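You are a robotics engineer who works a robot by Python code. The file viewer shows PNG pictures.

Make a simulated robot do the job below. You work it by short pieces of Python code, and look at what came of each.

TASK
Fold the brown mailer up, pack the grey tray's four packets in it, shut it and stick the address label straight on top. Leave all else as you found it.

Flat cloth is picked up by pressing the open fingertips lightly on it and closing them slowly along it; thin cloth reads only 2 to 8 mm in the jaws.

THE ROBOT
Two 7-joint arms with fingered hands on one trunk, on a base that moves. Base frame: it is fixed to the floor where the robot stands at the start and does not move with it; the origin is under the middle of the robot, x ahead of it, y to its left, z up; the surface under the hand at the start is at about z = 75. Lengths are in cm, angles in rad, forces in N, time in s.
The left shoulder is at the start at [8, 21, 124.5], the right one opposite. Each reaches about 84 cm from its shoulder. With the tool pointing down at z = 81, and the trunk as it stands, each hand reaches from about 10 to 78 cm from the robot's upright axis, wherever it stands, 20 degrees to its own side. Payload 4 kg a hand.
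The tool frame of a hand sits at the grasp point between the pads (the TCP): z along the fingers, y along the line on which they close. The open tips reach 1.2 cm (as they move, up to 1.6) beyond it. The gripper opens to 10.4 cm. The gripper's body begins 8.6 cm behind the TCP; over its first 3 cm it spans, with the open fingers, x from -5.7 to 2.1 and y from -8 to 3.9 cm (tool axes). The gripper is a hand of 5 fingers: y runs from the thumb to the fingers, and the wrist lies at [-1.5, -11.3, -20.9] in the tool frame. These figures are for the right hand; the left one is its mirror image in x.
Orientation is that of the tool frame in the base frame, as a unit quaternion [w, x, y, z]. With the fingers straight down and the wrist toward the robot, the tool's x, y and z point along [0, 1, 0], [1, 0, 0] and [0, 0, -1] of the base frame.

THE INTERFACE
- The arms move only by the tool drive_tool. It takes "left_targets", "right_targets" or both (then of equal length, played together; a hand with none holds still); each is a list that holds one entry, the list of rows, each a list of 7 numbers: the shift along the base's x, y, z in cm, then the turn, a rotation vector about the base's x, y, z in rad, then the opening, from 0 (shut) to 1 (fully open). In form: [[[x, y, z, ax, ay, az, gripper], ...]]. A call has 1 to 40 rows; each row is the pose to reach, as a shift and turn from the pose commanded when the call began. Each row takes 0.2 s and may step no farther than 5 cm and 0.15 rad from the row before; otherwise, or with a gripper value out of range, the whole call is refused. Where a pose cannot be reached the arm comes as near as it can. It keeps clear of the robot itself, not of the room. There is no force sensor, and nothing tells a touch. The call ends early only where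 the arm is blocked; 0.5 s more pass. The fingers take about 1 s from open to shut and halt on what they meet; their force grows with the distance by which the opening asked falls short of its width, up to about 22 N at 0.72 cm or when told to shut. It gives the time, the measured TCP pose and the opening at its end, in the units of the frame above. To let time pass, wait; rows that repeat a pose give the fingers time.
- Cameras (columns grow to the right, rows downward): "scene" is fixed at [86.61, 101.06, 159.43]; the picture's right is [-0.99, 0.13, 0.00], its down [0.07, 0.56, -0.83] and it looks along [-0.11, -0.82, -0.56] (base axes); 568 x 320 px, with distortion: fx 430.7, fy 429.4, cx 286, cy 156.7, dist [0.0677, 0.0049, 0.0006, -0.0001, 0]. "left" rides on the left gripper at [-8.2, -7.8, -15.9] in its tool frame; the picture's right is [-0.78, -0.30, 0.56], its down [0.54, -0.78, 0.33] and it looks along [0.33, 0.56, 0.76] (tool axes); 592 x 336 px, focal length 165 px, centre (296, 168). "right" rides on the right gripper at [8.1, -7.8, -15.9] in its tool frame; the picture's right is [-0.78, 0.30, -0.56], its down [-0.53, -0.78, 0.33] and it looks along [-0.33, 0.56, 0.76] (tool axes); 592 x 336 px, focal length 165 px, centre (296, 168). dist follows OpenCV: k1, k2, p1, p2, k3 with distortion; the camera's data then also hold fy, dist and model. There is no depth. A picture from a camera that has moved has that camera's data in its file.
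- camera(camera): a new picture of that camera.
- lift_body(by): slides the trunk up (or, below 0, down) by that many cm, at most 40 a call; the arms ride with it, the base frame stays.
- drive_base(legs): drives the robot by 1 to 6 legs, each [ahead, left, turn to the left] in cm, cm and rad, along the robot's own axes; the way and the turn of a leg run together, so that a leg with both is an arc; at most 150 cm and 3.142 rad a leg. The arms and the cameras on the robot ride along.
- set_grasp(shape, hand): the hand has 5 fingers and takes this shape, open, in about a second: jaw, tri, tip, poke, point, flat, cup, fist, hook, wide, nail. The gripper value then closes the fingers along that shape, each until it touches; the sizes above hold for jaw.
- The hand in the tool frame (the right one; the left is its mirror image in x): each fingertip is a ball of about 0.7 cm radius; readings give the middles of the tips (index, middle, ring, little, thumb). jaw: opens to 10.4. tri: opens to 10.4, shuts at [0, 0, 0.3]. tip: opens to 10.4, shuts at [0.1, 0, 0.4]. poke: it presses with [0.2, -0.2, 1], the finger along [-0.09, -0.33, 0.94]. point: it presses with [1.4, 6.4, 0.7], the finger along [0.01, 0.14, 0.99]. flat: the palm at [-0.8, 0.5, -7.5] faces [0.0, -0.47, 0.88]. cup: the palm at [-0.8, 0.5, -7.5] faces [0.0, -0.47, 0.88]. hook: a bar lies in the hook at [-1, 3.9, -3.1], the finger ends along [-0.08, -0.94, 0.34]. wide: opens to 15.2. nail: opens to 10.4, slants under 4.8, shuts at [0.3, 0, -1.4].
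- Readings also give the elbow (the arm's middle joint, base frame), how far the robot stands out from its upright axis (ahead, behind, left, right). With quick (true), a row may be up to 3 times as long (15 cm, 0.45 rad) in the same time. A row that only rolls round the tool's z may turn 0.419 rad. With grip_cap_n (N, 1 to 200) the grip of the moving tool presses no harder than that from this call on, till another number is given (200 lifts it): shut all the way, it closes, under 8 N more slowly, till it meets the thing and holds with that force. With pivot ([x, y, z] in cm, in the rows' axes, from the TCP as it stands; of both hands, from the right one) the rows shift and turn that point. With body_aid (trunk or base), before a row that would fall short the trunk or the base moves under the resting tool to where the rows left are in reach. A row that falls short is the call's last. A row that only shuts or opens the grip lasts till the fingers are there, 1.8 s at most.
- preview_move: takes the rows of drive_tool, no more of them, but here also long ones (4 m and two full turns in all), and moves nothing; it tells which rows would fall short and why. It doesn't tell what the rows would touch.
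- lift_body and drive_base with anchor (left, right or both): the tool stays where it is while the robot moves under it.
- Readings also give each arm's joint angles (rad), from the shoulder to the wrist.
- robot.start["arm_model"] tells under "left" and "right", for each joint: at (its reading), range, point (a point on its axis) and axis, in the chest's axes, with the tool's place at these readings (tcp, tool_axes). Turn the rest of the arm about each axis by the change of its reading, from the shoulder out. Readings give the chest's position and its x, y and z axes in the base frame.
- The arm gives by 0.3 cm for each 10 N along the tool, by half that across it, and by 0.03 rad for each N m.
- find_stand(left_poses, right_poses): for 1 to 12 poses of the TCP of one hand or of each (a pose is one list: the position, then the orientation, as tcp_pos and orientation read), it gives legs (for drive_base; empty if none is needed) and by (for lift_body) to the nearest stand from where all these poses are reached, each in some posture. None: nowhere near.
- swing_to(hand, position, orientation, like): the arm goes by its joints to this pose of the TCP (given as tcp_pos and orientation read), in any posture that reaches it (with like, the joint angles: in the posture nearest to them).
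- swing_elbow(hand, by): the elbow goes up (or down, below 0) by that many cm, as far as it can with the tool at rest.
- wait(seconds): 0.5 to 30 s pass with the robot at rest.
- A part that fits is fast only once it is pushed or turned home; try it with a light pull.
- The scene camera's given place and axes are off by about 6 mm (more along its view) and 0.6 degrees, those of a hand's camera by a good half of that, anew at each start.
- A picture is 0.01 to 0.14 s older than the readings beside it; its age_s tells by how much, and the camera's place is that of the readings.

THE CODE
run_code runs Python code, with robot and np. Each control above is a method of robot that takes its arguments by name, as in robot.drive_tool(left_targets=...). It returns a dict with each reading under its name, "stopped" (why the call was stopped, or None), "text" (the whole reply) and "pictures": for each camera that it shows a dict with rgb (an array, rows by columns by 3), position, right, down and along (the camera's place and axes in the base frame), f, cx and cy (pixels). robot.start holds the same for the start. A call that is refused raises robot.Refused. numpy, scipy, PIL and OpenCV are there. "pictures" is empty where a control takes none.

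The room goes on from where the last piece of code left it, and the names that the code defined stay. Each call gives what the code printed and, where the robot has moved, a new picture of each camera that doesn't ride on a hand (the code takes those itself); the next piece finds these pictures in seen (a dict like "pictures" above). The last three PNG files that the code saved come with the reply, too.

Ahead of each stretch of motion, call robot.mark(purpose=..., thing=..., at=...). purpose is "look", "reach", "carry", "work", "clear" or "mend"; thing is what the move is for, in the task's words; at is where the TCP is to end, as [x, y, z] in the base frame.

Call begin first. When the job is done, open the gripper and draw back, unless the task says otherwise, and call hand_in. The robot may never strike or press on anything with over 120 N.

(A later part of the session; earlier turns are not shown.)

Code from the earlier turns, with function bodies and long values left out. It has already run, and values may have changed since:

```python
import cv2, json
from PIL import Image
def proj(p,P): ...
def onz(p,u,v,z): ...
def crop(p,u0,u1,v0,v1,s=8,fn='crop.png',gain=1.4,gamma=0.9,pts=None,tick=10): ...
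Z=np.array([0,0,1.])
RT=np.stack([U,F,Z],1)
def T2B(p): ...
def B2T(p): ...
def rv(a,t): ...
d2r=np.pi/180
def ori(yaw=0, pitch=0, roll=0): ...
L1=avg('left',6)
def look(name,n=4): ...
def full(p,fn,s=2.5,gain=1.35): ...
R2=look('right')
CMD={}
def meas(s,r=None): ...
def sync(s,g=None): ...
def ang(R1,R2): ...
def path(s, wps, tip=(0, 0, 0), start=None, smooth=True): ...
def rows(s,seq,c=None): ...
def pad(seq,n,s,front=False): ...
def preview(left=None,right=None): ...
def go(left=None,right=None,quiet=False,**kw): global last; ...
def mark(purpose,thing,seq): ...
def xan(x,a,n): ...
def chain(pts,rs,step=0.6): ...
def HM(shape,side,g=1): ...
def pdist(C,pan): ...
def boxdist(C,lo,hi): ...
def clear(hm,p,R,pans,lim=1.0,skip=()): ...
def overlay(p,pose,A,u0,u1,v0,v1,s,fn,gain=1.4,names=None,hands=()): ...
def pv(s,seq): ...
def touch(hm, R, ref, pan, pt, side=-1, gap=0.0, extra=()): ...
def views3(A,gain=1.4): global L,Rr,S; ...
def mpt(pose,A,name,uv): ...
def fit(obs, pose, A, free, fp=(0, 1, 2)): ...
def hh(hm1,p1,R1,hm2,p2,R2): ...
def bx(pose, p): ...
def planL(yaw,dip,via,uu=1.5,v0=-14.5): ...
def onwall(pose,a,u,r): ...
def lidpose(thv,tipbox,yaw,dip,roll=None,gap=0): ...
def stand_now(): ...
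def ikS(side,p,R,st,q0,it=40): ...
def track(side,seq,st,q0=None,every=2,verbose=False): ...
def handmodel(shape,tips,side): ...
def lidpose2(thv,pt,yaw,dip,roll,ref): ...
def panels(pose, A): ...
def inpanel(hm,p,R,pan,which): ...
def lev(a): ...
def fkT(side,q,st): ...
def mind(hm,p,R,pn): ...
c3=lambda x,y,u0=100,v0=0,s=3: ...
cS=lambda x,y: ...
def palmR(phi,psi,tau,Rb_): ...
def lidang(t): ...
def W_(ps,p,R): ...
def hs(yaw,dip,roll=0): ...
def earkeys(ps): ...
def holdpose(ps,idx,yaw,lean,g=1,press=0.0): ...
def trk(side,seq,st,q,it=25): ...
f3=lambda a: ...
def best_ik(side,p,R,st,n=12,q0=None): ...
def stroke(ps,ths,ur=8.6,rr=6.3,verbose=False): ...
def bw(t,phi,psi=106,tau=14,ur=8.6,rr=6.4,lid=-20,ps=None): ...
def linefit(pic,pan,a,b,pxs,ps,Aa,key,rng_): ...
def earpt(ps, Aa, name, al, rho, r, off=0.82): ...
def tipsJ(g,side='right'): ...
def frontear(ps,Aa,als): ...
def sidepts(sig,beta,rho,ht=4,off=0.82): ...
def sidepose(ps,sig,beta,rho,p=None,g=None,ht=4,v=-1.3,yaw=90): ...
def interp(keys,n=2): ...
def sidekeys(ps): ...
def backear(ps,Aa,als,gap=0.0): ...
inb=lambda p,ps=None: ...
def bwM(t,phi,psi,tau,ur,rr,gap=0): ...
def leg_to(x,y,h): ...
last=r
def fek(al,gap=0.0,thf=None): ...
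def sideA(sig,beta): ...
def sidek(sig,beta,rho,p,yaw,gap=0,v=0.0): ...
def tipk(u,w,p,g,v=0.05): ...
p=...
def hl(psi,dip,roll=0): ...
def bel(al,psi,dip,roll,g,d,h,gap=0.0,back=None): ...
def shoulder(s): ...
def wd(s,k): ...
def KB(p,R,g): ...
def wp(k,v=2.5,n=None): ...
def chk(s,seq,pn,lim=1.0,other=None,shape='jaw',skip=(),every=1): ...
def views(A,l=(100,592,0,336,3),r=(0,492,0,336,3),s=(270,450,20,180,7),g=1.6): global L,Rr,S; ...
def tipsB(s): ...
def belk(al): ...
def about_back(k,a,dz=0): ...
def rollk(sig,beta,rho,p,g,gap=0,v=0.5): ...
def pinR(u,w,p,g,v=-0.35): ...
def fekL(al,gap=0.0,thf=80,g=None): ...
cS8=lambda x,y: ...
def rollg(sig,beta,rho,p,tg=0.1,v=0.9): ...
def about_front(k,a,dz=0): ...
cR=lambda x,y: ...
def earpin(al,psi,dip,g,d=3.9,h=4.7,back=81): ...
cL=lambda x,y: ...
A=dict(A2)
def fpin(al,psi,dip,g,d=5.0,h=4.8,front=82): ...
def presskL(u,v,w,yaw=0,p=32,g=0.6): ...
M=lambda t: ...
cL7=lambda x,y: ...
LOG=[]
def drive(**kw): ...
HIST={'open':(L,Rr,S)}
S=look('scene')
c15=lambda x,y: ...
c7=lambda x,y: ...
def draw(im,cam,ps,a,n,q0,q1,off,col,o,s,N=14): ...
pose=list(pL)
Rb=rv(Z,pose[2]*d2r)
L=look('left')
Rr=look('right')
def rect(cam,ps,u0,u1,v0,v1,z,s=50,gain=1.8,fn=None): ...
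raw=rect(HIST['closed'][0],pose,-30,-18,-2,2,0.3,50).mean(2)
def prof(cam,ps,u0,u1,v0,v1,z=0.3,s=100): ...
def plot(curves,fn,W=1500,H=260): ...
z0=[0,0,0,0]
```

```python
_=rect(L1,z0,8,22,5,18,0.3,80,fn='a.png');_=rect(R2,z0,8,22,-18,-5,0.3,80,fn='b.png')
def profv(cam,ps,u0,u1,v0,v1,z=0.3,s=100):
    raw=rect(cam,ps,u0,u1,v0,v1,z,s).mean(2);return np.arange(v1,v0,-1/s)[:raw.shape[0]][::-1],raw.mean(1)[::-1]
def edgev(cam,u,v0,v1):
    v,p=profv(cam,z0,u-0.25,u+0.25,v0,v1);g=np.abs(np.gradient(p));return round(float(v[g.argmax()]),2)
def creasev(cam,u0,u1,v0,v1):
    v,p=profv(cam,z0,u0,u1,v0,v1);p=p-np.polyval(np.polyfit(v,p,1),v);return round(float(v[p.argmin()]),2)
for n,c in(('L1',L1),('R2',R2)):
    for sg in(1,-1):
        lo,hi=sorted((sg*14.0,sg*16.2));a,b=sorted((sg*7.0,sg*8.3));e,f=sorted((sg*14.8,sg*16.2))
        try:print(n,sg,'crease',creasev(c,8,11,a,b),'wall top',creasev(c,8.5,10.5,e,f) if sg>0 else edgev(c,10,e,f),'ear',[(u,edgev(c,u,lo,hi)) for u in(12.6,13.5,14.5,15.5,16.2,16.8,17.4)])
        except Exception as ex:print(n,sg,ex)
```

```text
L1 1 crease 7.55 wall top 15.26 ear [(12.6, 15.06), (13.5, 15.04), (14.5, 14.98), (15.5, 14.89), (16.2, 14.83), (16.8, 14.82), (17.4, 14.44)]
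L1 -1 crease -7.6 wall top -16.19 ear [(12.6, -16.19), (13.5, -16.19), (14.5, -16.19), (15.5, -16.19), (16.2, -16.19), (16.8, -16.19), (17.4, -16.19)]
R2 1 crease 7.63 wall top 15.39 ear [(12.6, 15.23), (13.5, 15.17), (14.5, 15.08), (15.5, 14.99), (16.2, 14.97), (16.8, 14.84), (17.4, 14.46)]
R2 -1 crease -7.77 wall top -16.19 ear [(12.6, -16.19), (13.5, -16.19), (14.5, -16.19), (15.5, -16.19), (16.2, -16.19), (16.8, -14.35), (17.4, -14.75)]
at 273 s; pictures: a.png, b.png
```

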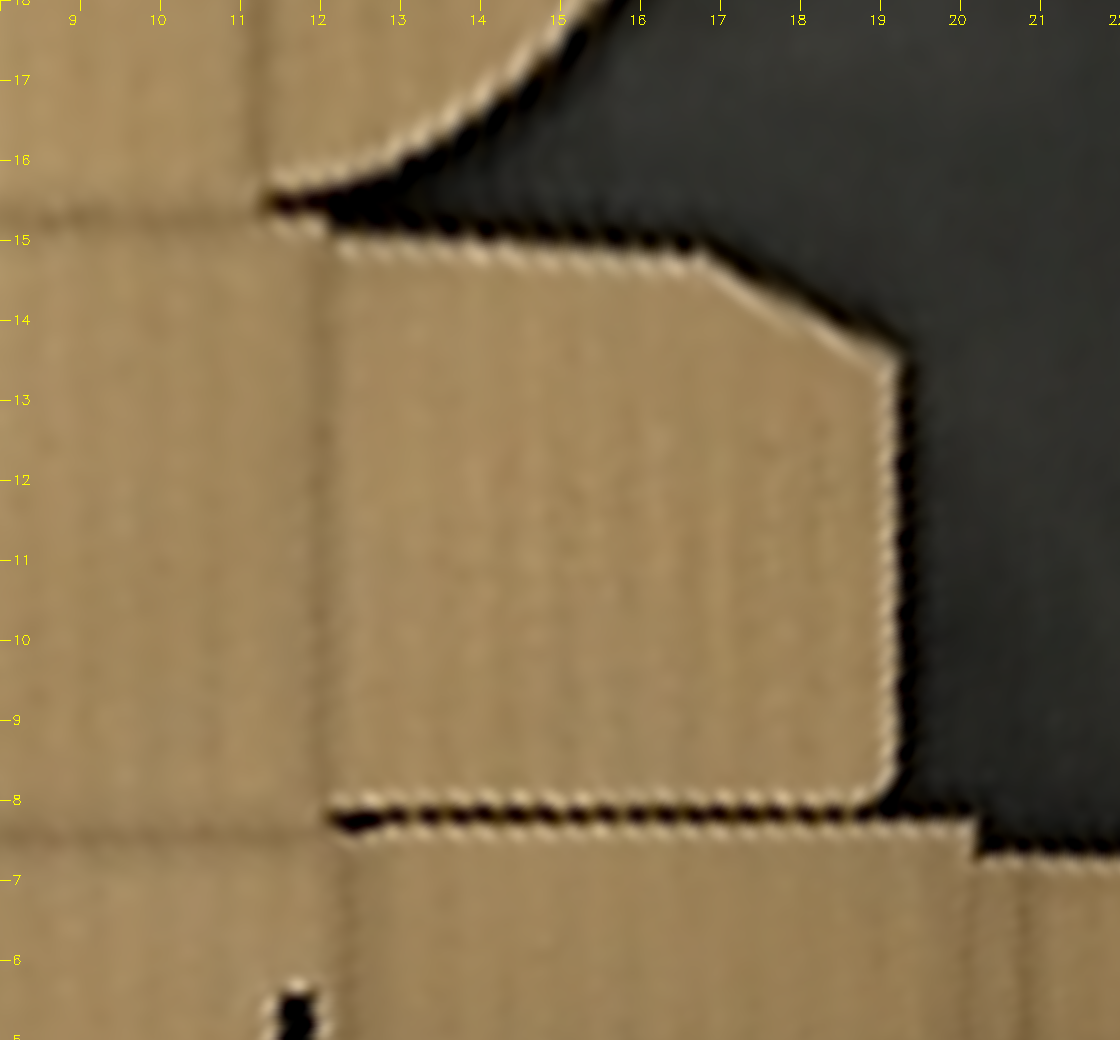

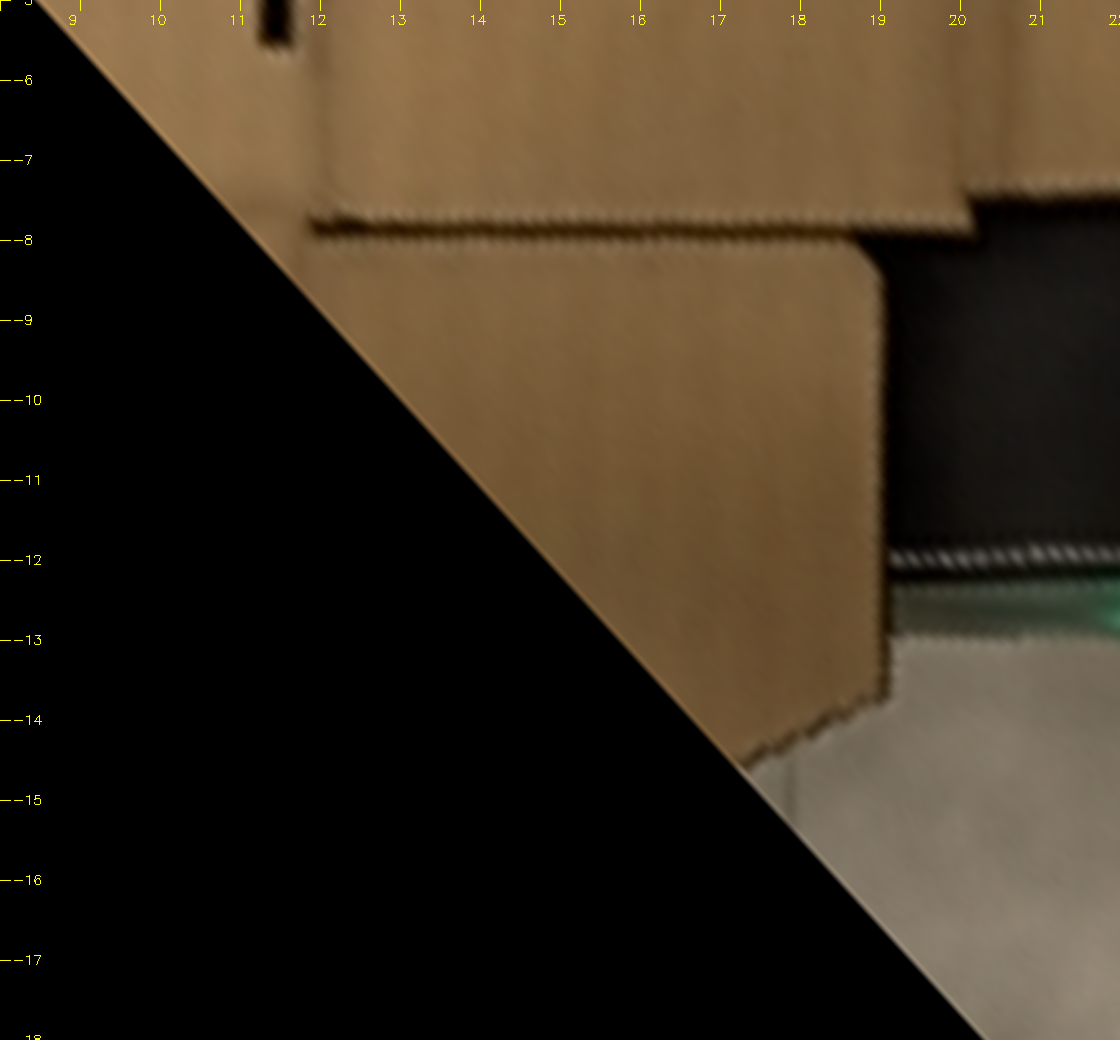

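```python
import inspect
print(CMD['left'][0],inb(CMD['left'][0]),CMD['left'][2]);print(inb(meas('left')[0]));print(tipsB('left'));print(tipsB('right'));print(inb(CMD['right'][0]),inb(meas('right')[0]))
print(last['text'][:1500])
views(A)
kV=KB((-3,-1.5,11.5),ori(-22,5),.5)
k1=presskL(11.42,-6.0,10.6,-6,30)
kE,pnE=earpin(80,87,66,0.42,d=3.9,h=5.2,back=85)
print(inb(kE[0]))
print(len(LOG))
for t in LOG[-4:]: print(t[:300] if isinstance(t,str) else t)
```

```text
[21.29648467 -4.30741063  5.63641016] [12.14726555 -9.60397997  5.63641016] 0.6
[12.42236124 -9.7220671   7.07      ]
[[ 13.4   -6.43   8.7 ]
 [ 11.81  -5.94   8.95]
 [ 10.03  -6.24   9.13]
 [  8.56  -6.45  10.27]
 [ 11.99 -12.8    4.69]]
[[11.07 -1.97  2.23]
 [11.07 -0.34  2.32]
 [10.9   1.31  2.58]
 [11.02  2.91  3.69]
 [13.08 -1.41  2.35]]
[12.28900721 -1.41851936  2.04      ] [12.11471662 -1.39743769  2.55      ]
clock: 272.6
left_tcp_pos: [28.81, -55.73, 82.07]
left_orientation: [0.258, 0.895, 0.347, 0.106]
left_gripper_width: 6.23
left_shape: jaw
left_fingertips: [[-0.58, 3.73, 0.43], [1.06, 4.11, 0.4], [2.8, 3.78, -0.01], [4.25, 4.06, -1.16], [0.05, -3.9, 0.35]]
left_joint angles: [0.356, 0.942, -1.67, 1.627, -0.059, -0.616, 1.101]
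left_elbow: [11.44, -9.69, 93.97]
right_tcp_pos: [35.31, -60.94, 77.55]
right_orientation: [-0.002, 0.348, 0.937, -0.001]
right_gripper_width: 1.17
right_shape: jaw
right_fingertips: [[0.57, 1.05, 0.32], [-1.06, 1.04, 0.22], [-2.71, 1.21, -0.04], [-4.31, 1.08, -1.16], [0.01, -0.96, 0.2]]
right_joint angles: [0.693, 0.808, -0.916, 1.292, 1.045, -1.309, -0.71]
right_elbow: [0.57, -76.01, 89.91]
left joints allow a turn about the tool's z of: [5.76, -2.967]
right joints allow a turn about the tool's z of: [2.443, -1.571]
trunk travel left (down, up): [-48.9, 35.1]
robot x, y, heading: [-20.27, -39.54, -0.052]
stands out: [63.2, 27.0, 37.4, 42.4]
chest position: [-20.27, -39.5, 111.37]
chest axes: [[0.9986, -0.0524, 0.0005], [0.0524, 0.9986, -0.0003], [-0.0005, 0.0004, 1.0]]
[-12.47722789   4.32707484   5.51495587]
6
clock: 267.6
left_tcp_pos: [45.11, -49.32, 86.6]
left_orientation: [0.041, 0.974, 0.221, 0.007]
left_gripper_width: 5.19
left_shape: jaw
left_fingertips: [[-0.53, 3.35, 0.35], [1.11, 3.29, 0.41], [2.87, 3.43, 0.06], [4.15, 3.48, -1.23], [0.01, -3.44, 0.3]]
left_joint angles: [0.072, 1.518, -1.67, 0.
clock: 270.2
left_tcp_pos: [28.84, -56.01, 83.02]
left_orientation: [0.239, 0.899, 0.354, 0.094]
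left_gripper_width: 6.03
left_shape: jaw
left_fingertips: [[-0.58, 3.73, 0.43], [1.01, 3.81, 0.45], [2.8, 3.78, -0.01], [4.25, 4.06, -1.16], [0.05, -3.9, 0.35]]
left_joint angles: [0.325, 1.009, -1.658, 
clock: 271.3
left_tcp_pos: [28.75, -55.79, 82.28]
left_orientation: [0.25, 0.897, 0.35, 0.099]
left_gripper_width: 6.23
left_shape: jaw
left_fingertips: [[-0.58, 3.73, 0.43], [1.11, 4.12, 0.26], [2.8, 3.78, -0.01], [4.25, 4.06, -1.16], [0.05, -3.9, 0.35]]
left_joint angles: [0.344, 0.958, -1.662, 1.
clock: 272.6
left_tcp_pos: [28.81, -55.73, 82.07]
left_orientation: [0.258, 0.895, 0.347, 0.106]
left_gripper_width: 6.23
left_shape: jaw
left_fingertips: [[-0.58, 3.73, 0.43], [1.06, 4.11, 0.4], [2.8, 3.78, -0.01], [4.25, 4.06, -1.16], [0.05, -3.9, 0.35]]
left_joint angles: [0.356, 0.942, -1.67, 1.
at 273 s; pictures: a.png, b.png, c.png
```

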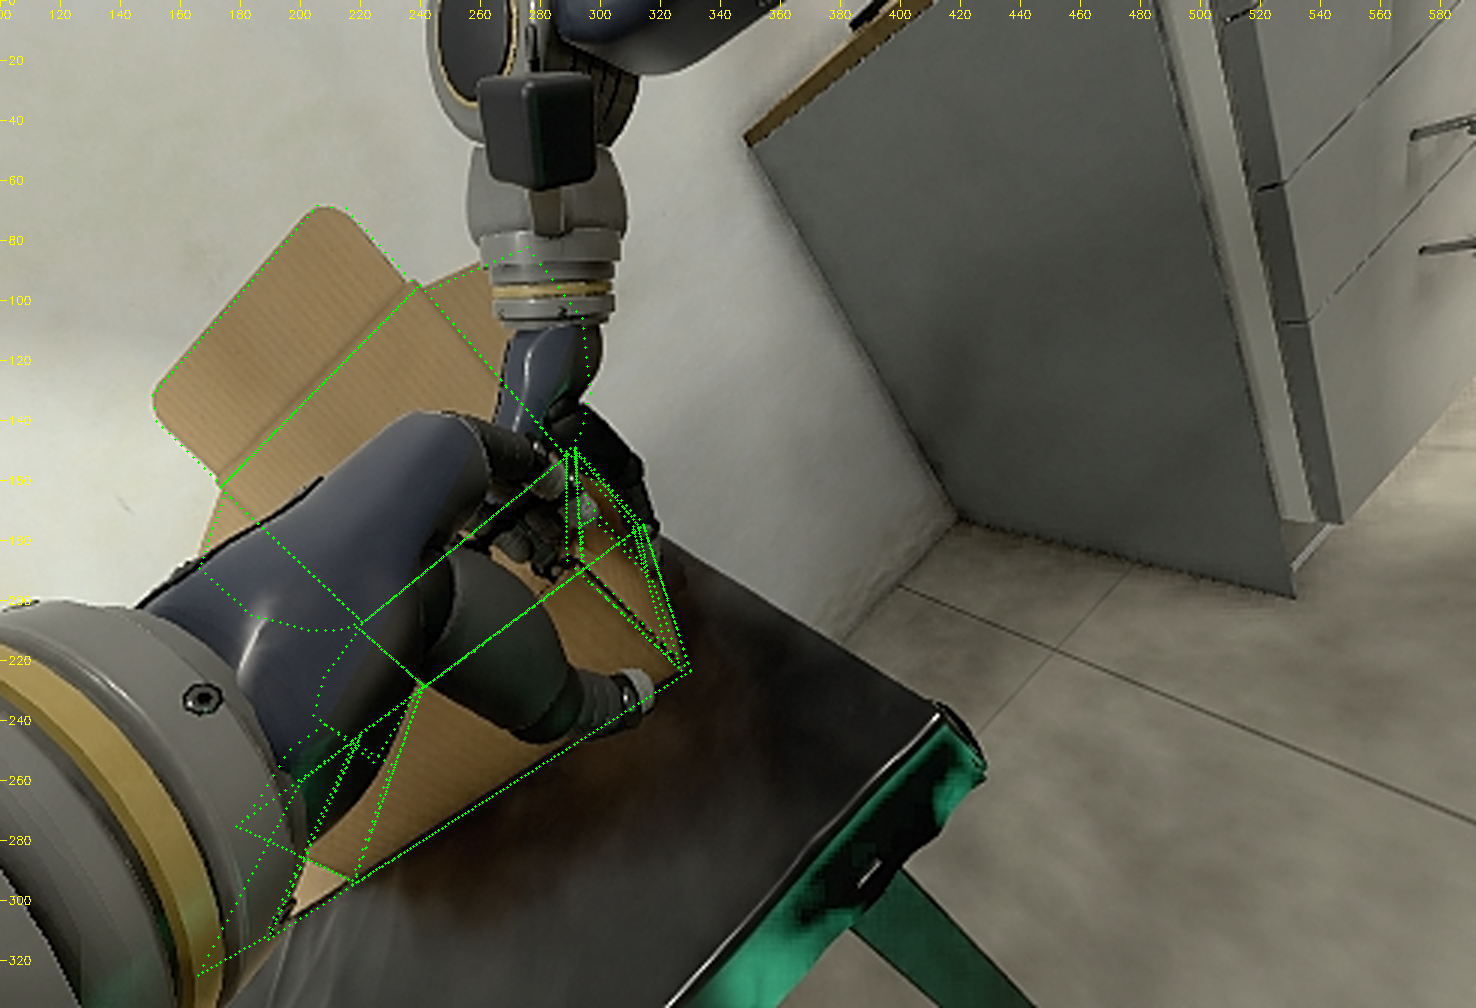

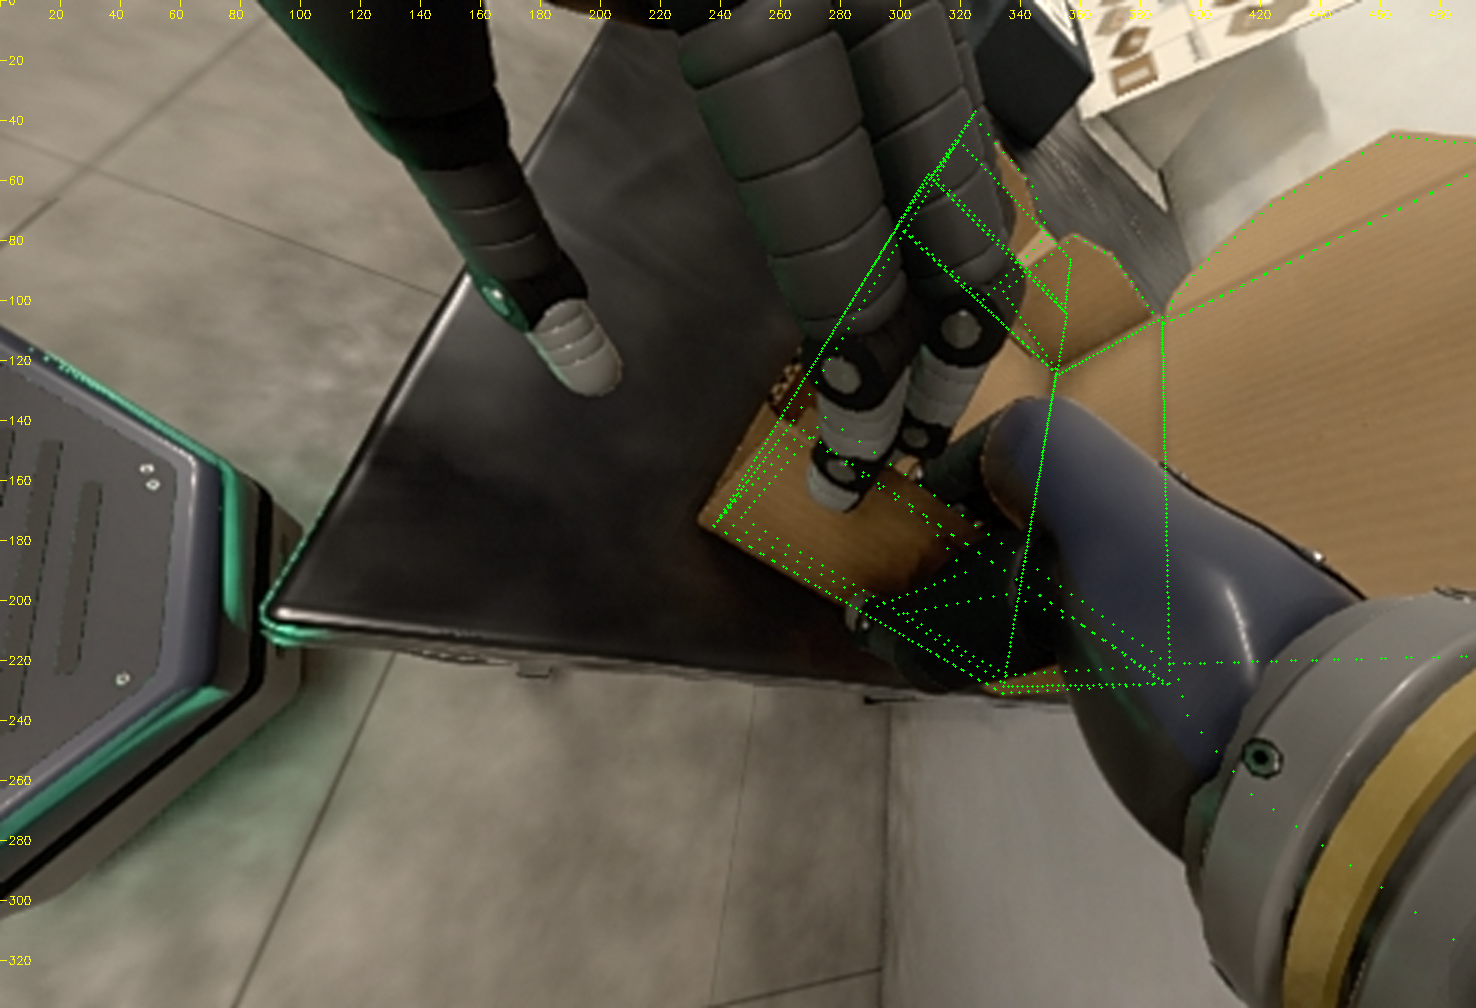

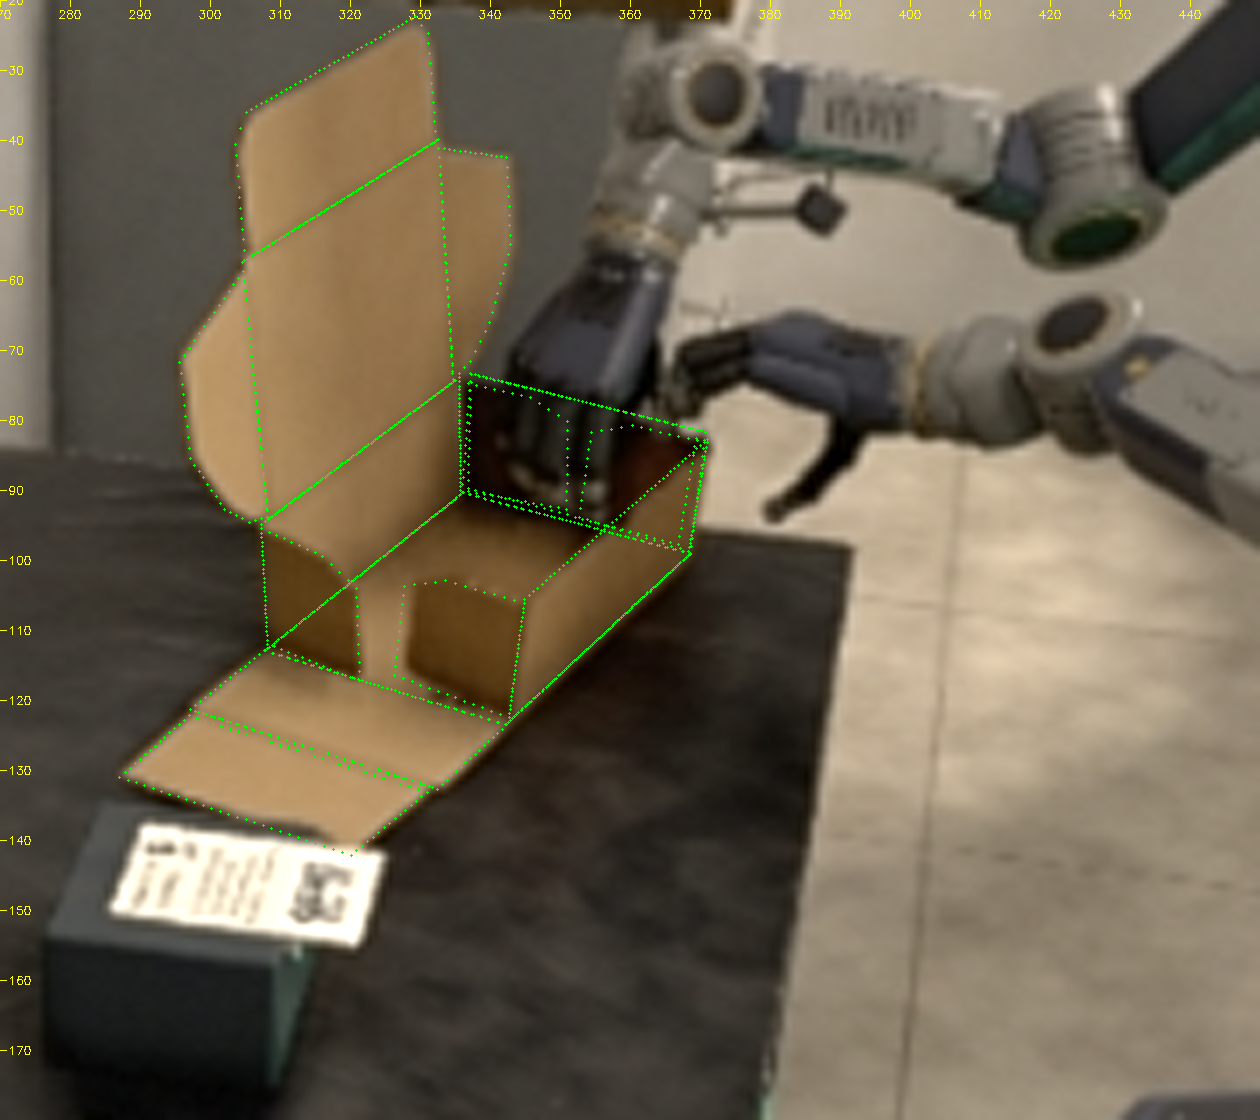

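```python
pn=panels(pose,A)
k1=presskL(11.6,-6.0,11.0,-6,30)
k2=KB((5,-7,12.5),ori(-15,16),.55)
seqL=path('left',[wp(k1,1.5),wp(k2,3),wp(kV,3)])
hR=(HM('jaw','right',0.1),*meas('right'))
chk('left',seqL,pn,1.2,hR)
print(pv('left',seqL))
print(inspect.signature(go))
```

```text
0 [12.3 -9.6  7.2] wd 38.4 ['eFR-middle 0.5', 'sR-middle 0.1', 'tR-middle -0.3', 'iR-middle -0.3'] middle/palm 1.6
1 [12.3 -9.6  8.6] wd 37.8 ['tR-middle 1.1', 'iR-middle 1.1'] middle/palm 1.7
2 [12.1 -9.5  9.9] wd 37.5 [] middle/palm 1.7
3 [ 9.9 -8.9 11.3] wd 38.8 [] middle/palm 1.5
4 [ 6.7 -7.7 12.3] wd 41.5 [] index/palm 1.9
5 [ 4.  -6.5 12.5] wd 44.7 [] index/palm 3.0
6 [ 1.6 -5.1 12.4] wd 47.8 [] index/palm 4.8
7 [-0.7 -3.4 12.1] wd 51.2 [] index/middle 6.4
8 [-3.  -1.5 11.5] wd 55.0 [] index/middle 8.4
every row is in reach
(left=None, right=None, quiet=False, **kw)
at 273 s; pictures: scene
```

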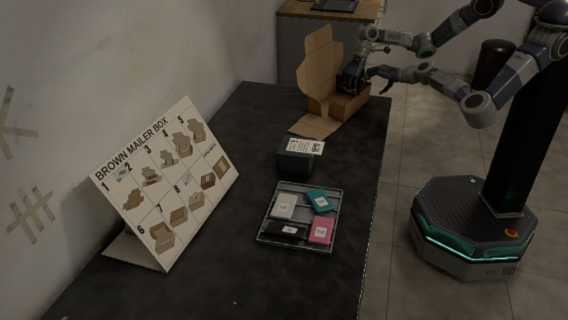

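```python
kR=pinR(12.11-0.45,2.55,0,0.21,v=-1.4)
print(inb(CMD['right'][0]),ang(CMD['right'][1],kR[1]))
kR[1]=CMD['right'][1]
k0=[meas('right')[0],CMD['right'][1],0.0]
seqR=[CMD['right']]*2+path('right',[wp(k0,1,3)])+path('right',[wp([k0[0],k0[1],0.1],1,1),wp(kR,1,3)],start=k0)
print(len(seqR),len(seqL))
mark('mend','right side wall: free the ears and stand the back wall upright',seqL)
r=go(seqL,seqR)
print(tipsB('right'))
views(A,l=(200,480,60,260,5))
```

```text
[12.28900721 -1.41851936  2.04      ] 0.004411635835871517
9 9
stopped: None t 275.2
left [ 9.4   8.21 11.42] y [0.64 0.76 0.08] z [ 0.06  0.06 -1.  ] w 5.18 q [ 0.07  1.48 -1.58  0.71  1.88 -0.84 -0.56] elb [-11. -29.  34.]
right [23.32  3.59  2.7 ] y [-0.95  0.31 -0.01] z [ 0.   -0.01 -1.  ] w 2.51 q [ 0.68  0.82 -0.92  1.3   1.05 -1.31 -0.69] elb [ 51. -22.  15.]
left err [-0.04  0.09 -0.08] 0.004 tips [[-0.56, 3.32, 0.47], [1.15, 3.28, 0.46], [2.75, 3.41, -0.09], [4.11, 3.65, -1.25], [-0.03, -3.46, 0.26]]
right err [-0.07 -0.05  0.15] 0.008 tips [[0.78, 1.74, 0.33], [-1.13, 1.74, 0.26], [-2.74, 1.81, -0.03], [-4.36, 1.59, -1.2], [0.02, -1.7, 0.17]]
[[ 9.87 -2.25  2.36]
 [ 9.87 -0.34  2.43]
 [ 9.79  1.27  2.71]
 [10.    2.9   3.87]
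 [13.31 -1.49  2.54]]
at 275 s; pictures: scene, a.png, b.png, c.png
```

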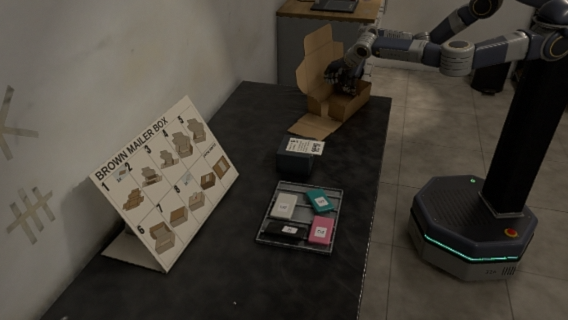

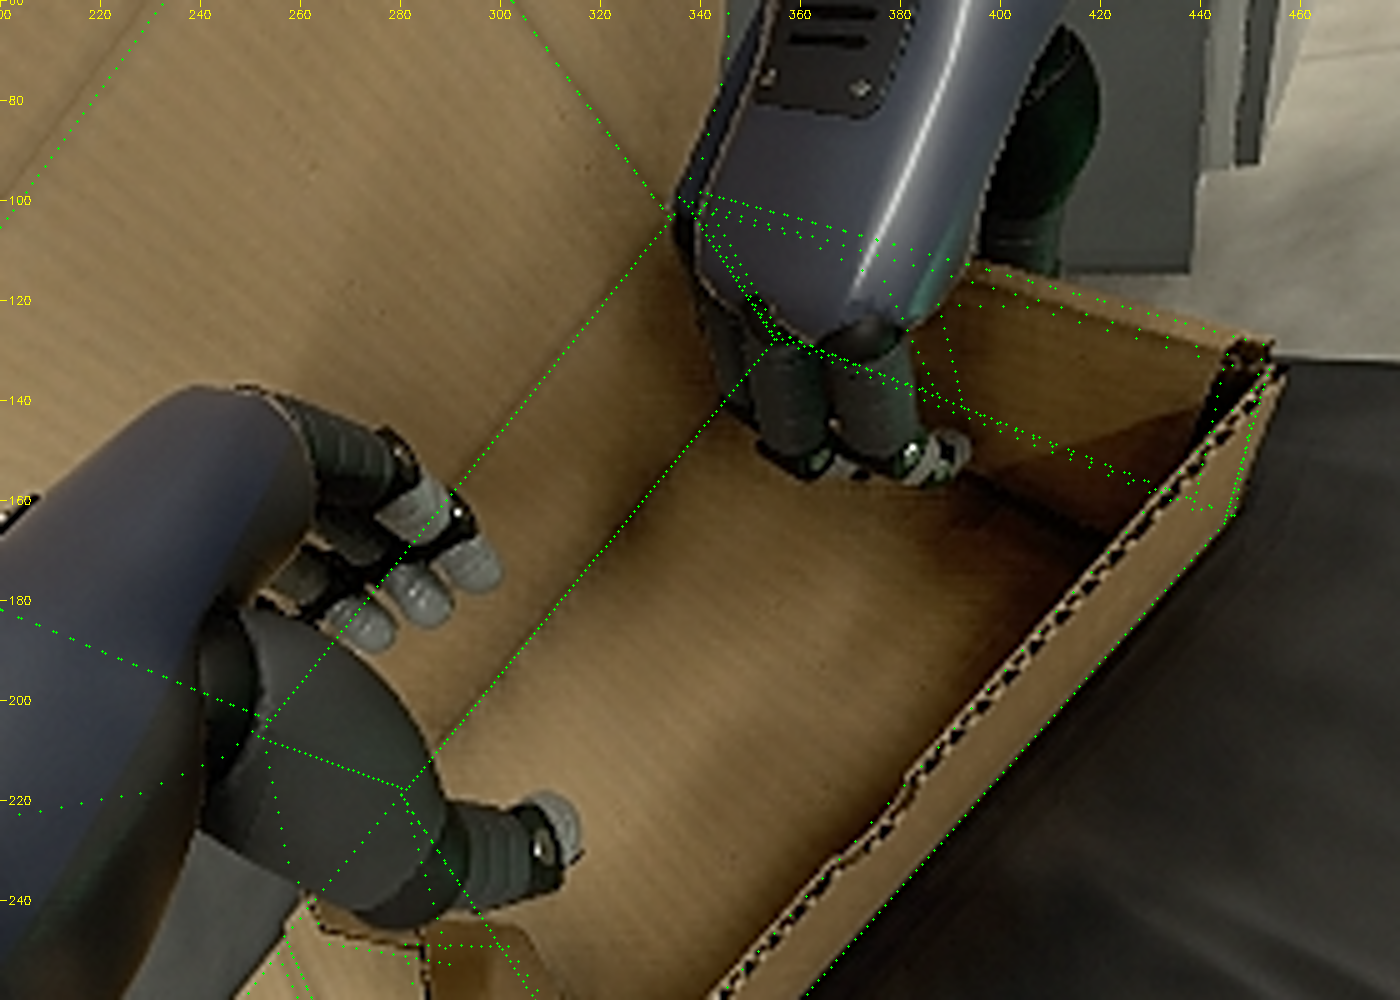

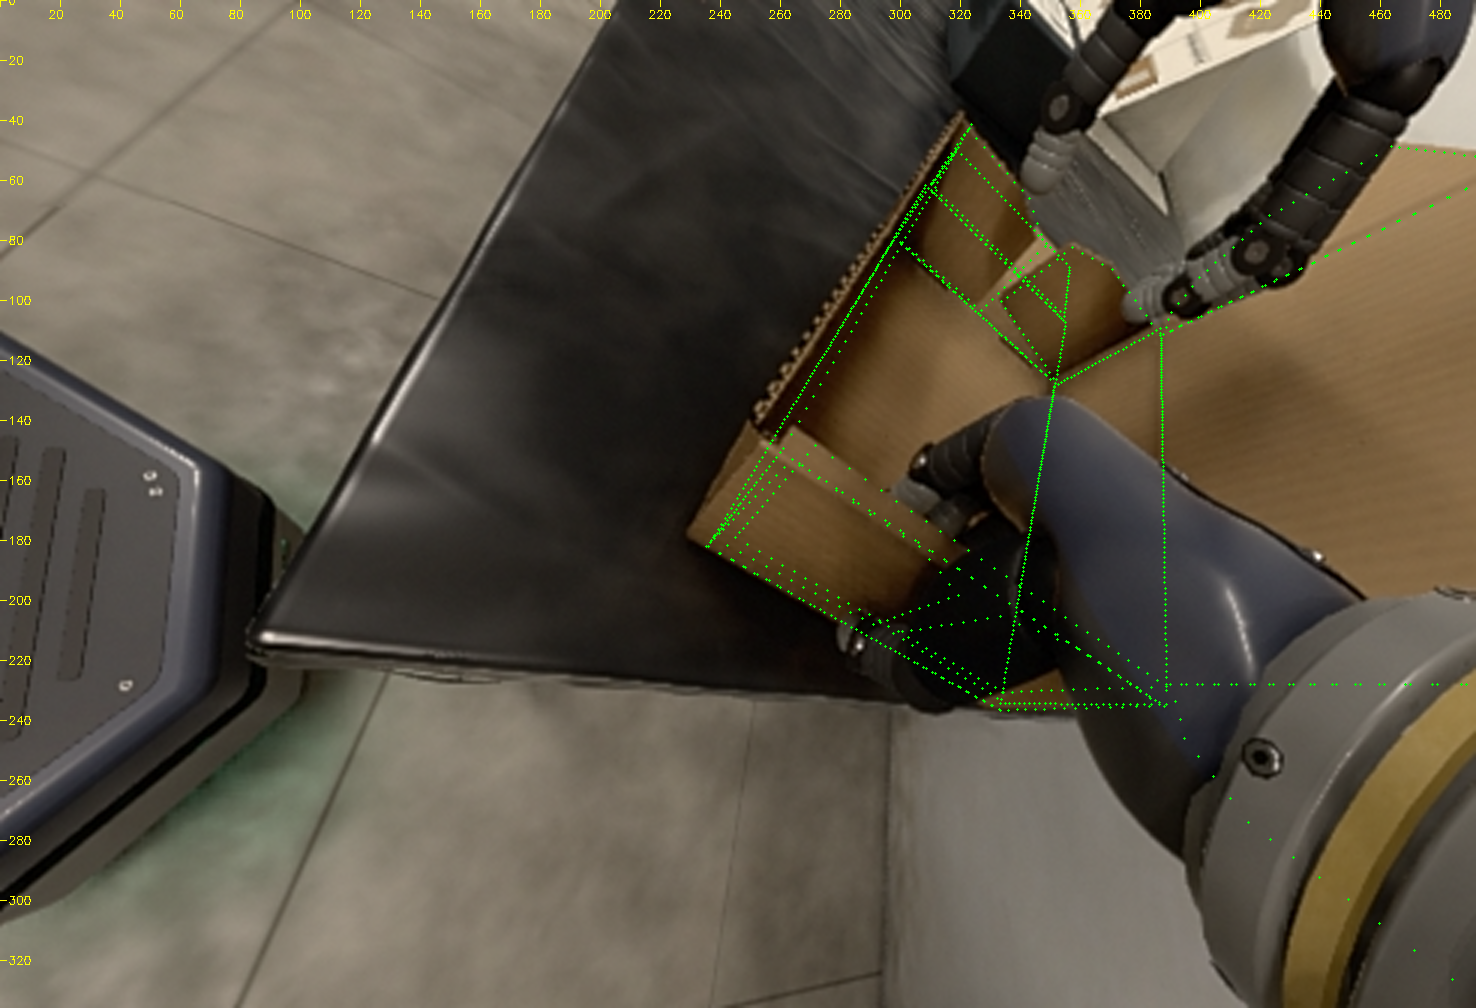

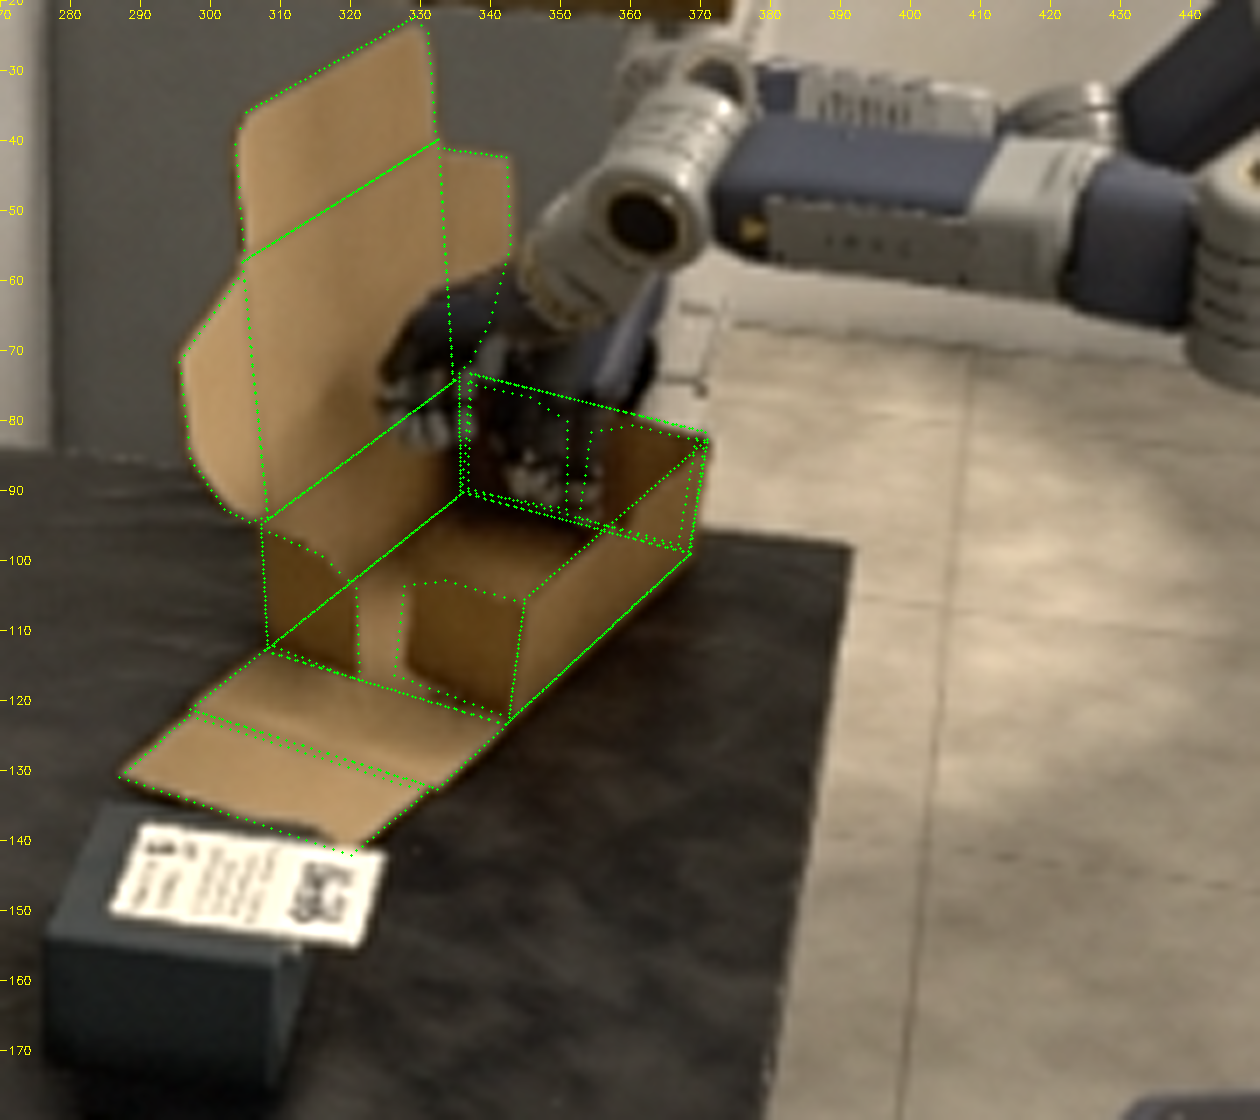

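```python
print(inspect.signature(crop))
crop(L,380,470,100,180,14,'a.png',2.2)
crop(Rr,220,340,120,220,11,'b.png',2.0)
```

```text
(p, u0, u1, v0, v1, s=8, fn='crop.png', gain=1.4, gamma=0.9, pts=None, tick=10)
at 275 s; pictures: a.png, b.png
```

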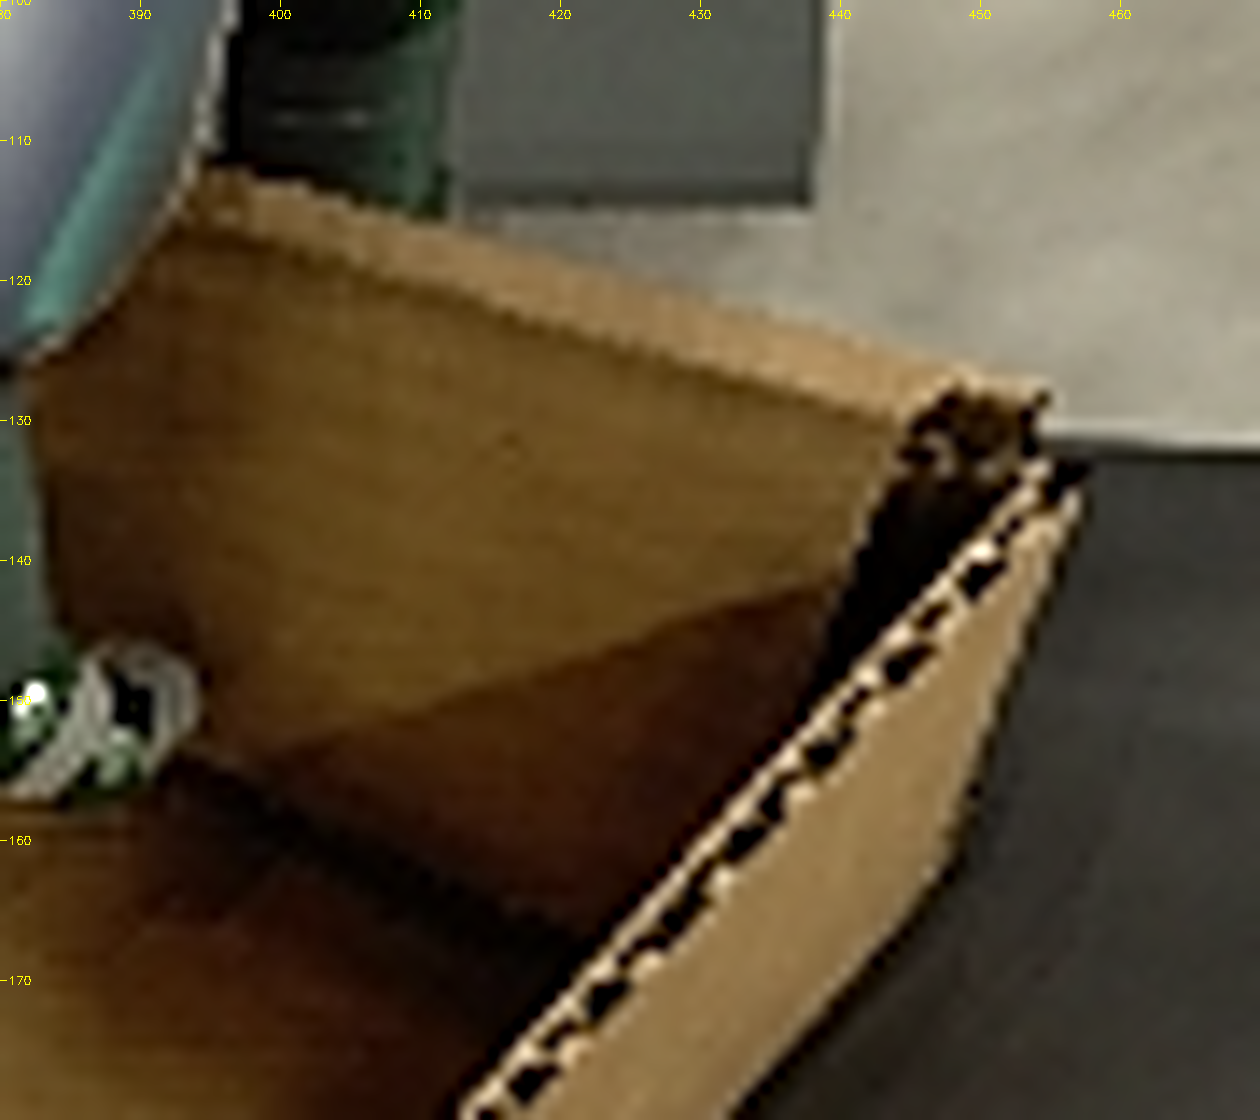

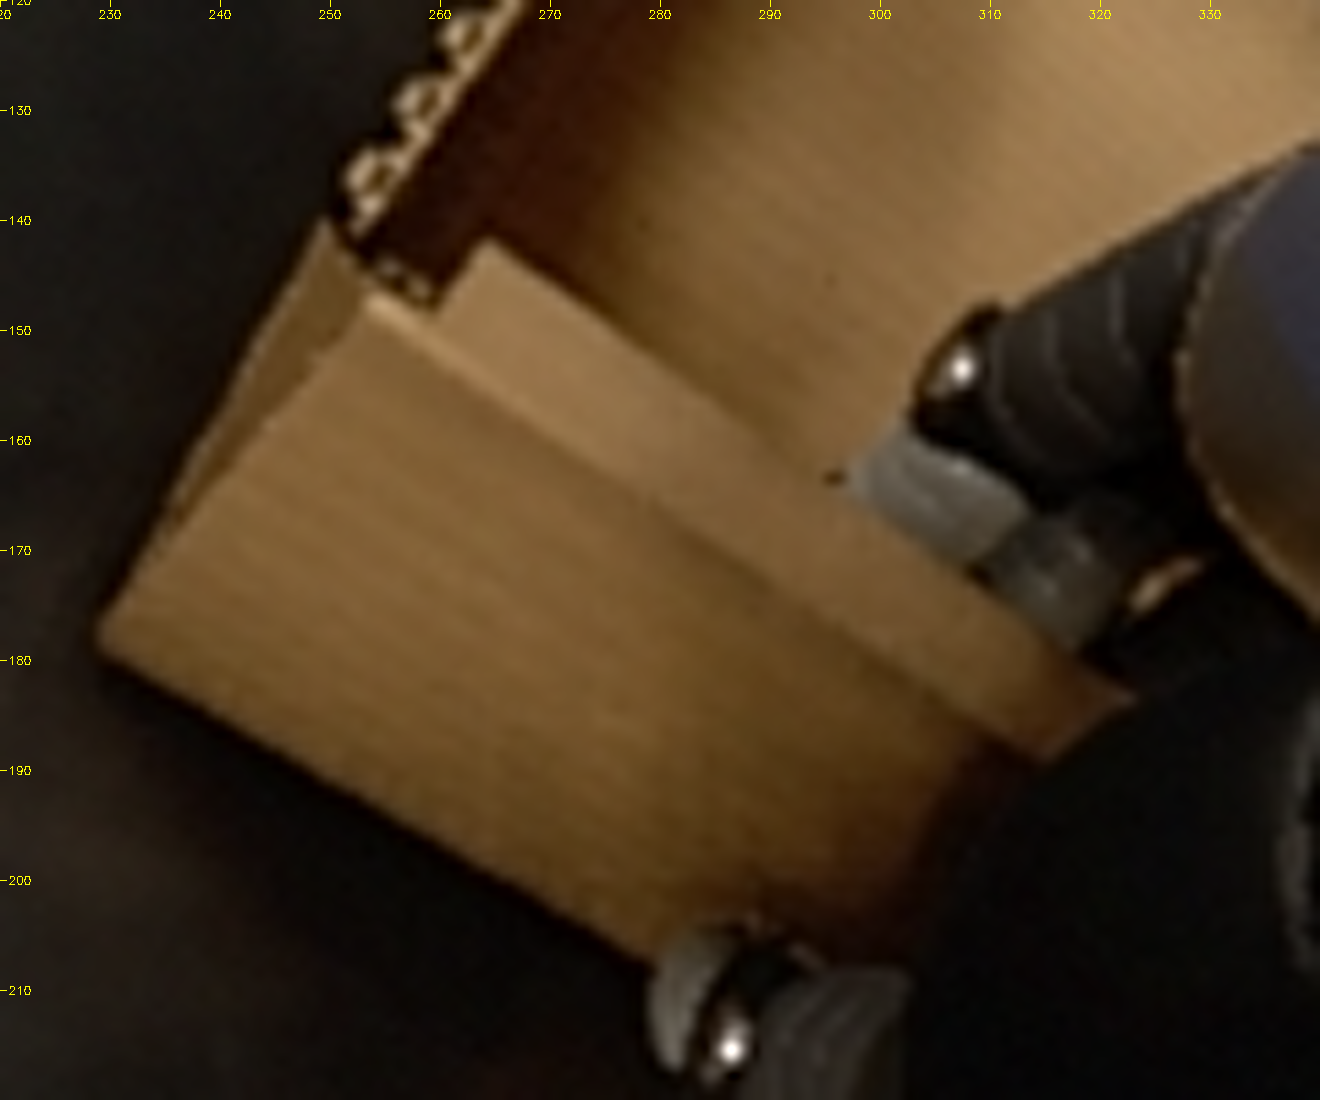

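```python
for nm,px,w in (('side bottom corner',(228.8,178.5),0.1),('side top corner',(253.5,147),7.95),('ear root top',(249.5,140),7.7),('front top outer',(251,138),7.85),('strip front inner',(264.5,141.5),8.5),('strip front outer',(259.5,149),8.15)):
    print(nm,inb(onz(Rr,px,w)).round(2) if True else '')
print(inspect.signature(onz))
crop(S,290,380,60,145,12,'c.png',2.0)
overlay(L,pose,A,150,420,150,336,4,'a.png',1.8)
```

```text
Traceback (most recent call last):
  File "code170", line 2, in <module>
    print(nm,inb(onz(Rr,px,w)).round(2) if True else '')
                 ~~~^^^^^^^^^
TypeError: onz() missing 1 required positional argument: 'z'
at 275 s; pictures: none, as the robot has not moved
```

```python
def onB(p,px,w): return inb(B2T(onz(p,px[0],px[1],75+w))).round(2)
for nm,px,w in (('side bottom corner',(228.8,178.5),0.1),('side top corner',(253.5,147),7.95),('ear root top',(249.5,140),7.7),('front top outer',(251,138),7.85),('strip front inner',(264.5,141.5),8.5),('strip front outer',(259.5,149),8.15)):
    print(nm,onB(Rr,px,w))
pn=panels(pose,A)
kE,pnE=earpin(82,87,66,0.42,d=3.9,h=5.2,back=85)
kEu=[kE[0]+Z*6.0+Rb@np.array([0,-2.0,0]),kE[1],0.42]
seqL=path('left',[wp(kEu,3),wp(kE,2.2)])
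chk('left',seqL,pn,1.0)
print(pv('left',seqL))
overlay(L,pose,A,150,420,150,336,4,'a.png',1.8)
```

```text
side bottom corner [12.16 -8.57  0.1 ]
side top corner [12.15 -8.63  7.95]
ear root top [11.65 -9.13  7.7 ]
front top outer [11.53 -9.12  7.85]
strip front inner [11.57 -8.21  8.5 ]
strip front outer [12.13 -8.21  8.15]
0 [-4.1 -1.6 11.5] wd 53.9 [] 
1 [-5.1 -1.6 11.5] wd 53.2 [] 
2 [-6.1 -1.5 11.5] wd 52.5 [] 
3 [-7.  -1.4 11.5] wd 52.0 [] 
4 [-7.8 -1.3 11.5] wd 51.7 [] 
5 [-8.5 -1.1 11.5] wd 51.4 [] 
6 [-9.2 -0.8 11.5] wd 51.4 [] 
7 [-9.8 -0.6 11.5] wd 51.5 [] 
8 [-10.3  -0.2  11.5] wd 51.7 [] 
9 [-10.8   0.1  11.5] wd 52.2 [] 
10 [-11.2   0.5  11.5] wd 52.9 [] 
11 [-11.6   0.9  11.5] wd 53.7 [] 
12 [-11.9   1.4  11.5] wd 54.8 [] 
13 [-12.2   1.8  11.5] wd 56.0 [] 
14 [-12.3   2.3  11.5] wd 57.3 [] 
15 [-12.4   2.9  10.4] wd 58.0 [] 
16 [-12.4   3.6   8.1] wd 59.0 [] 
17 [-12.3   4.3   5.5] wd 60.2 [] 
left hand would fall short: row 18 (row 18: joint 4 at its end (1 is at the shoulder); short by 0.9 cm and 0.0 rad; the last pose is in reach with the trunk moved by -5.0 cm; with body_aid the robot looks for a place from which the rows are in reach)
at 275 s; pictures: scene, a.png
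```

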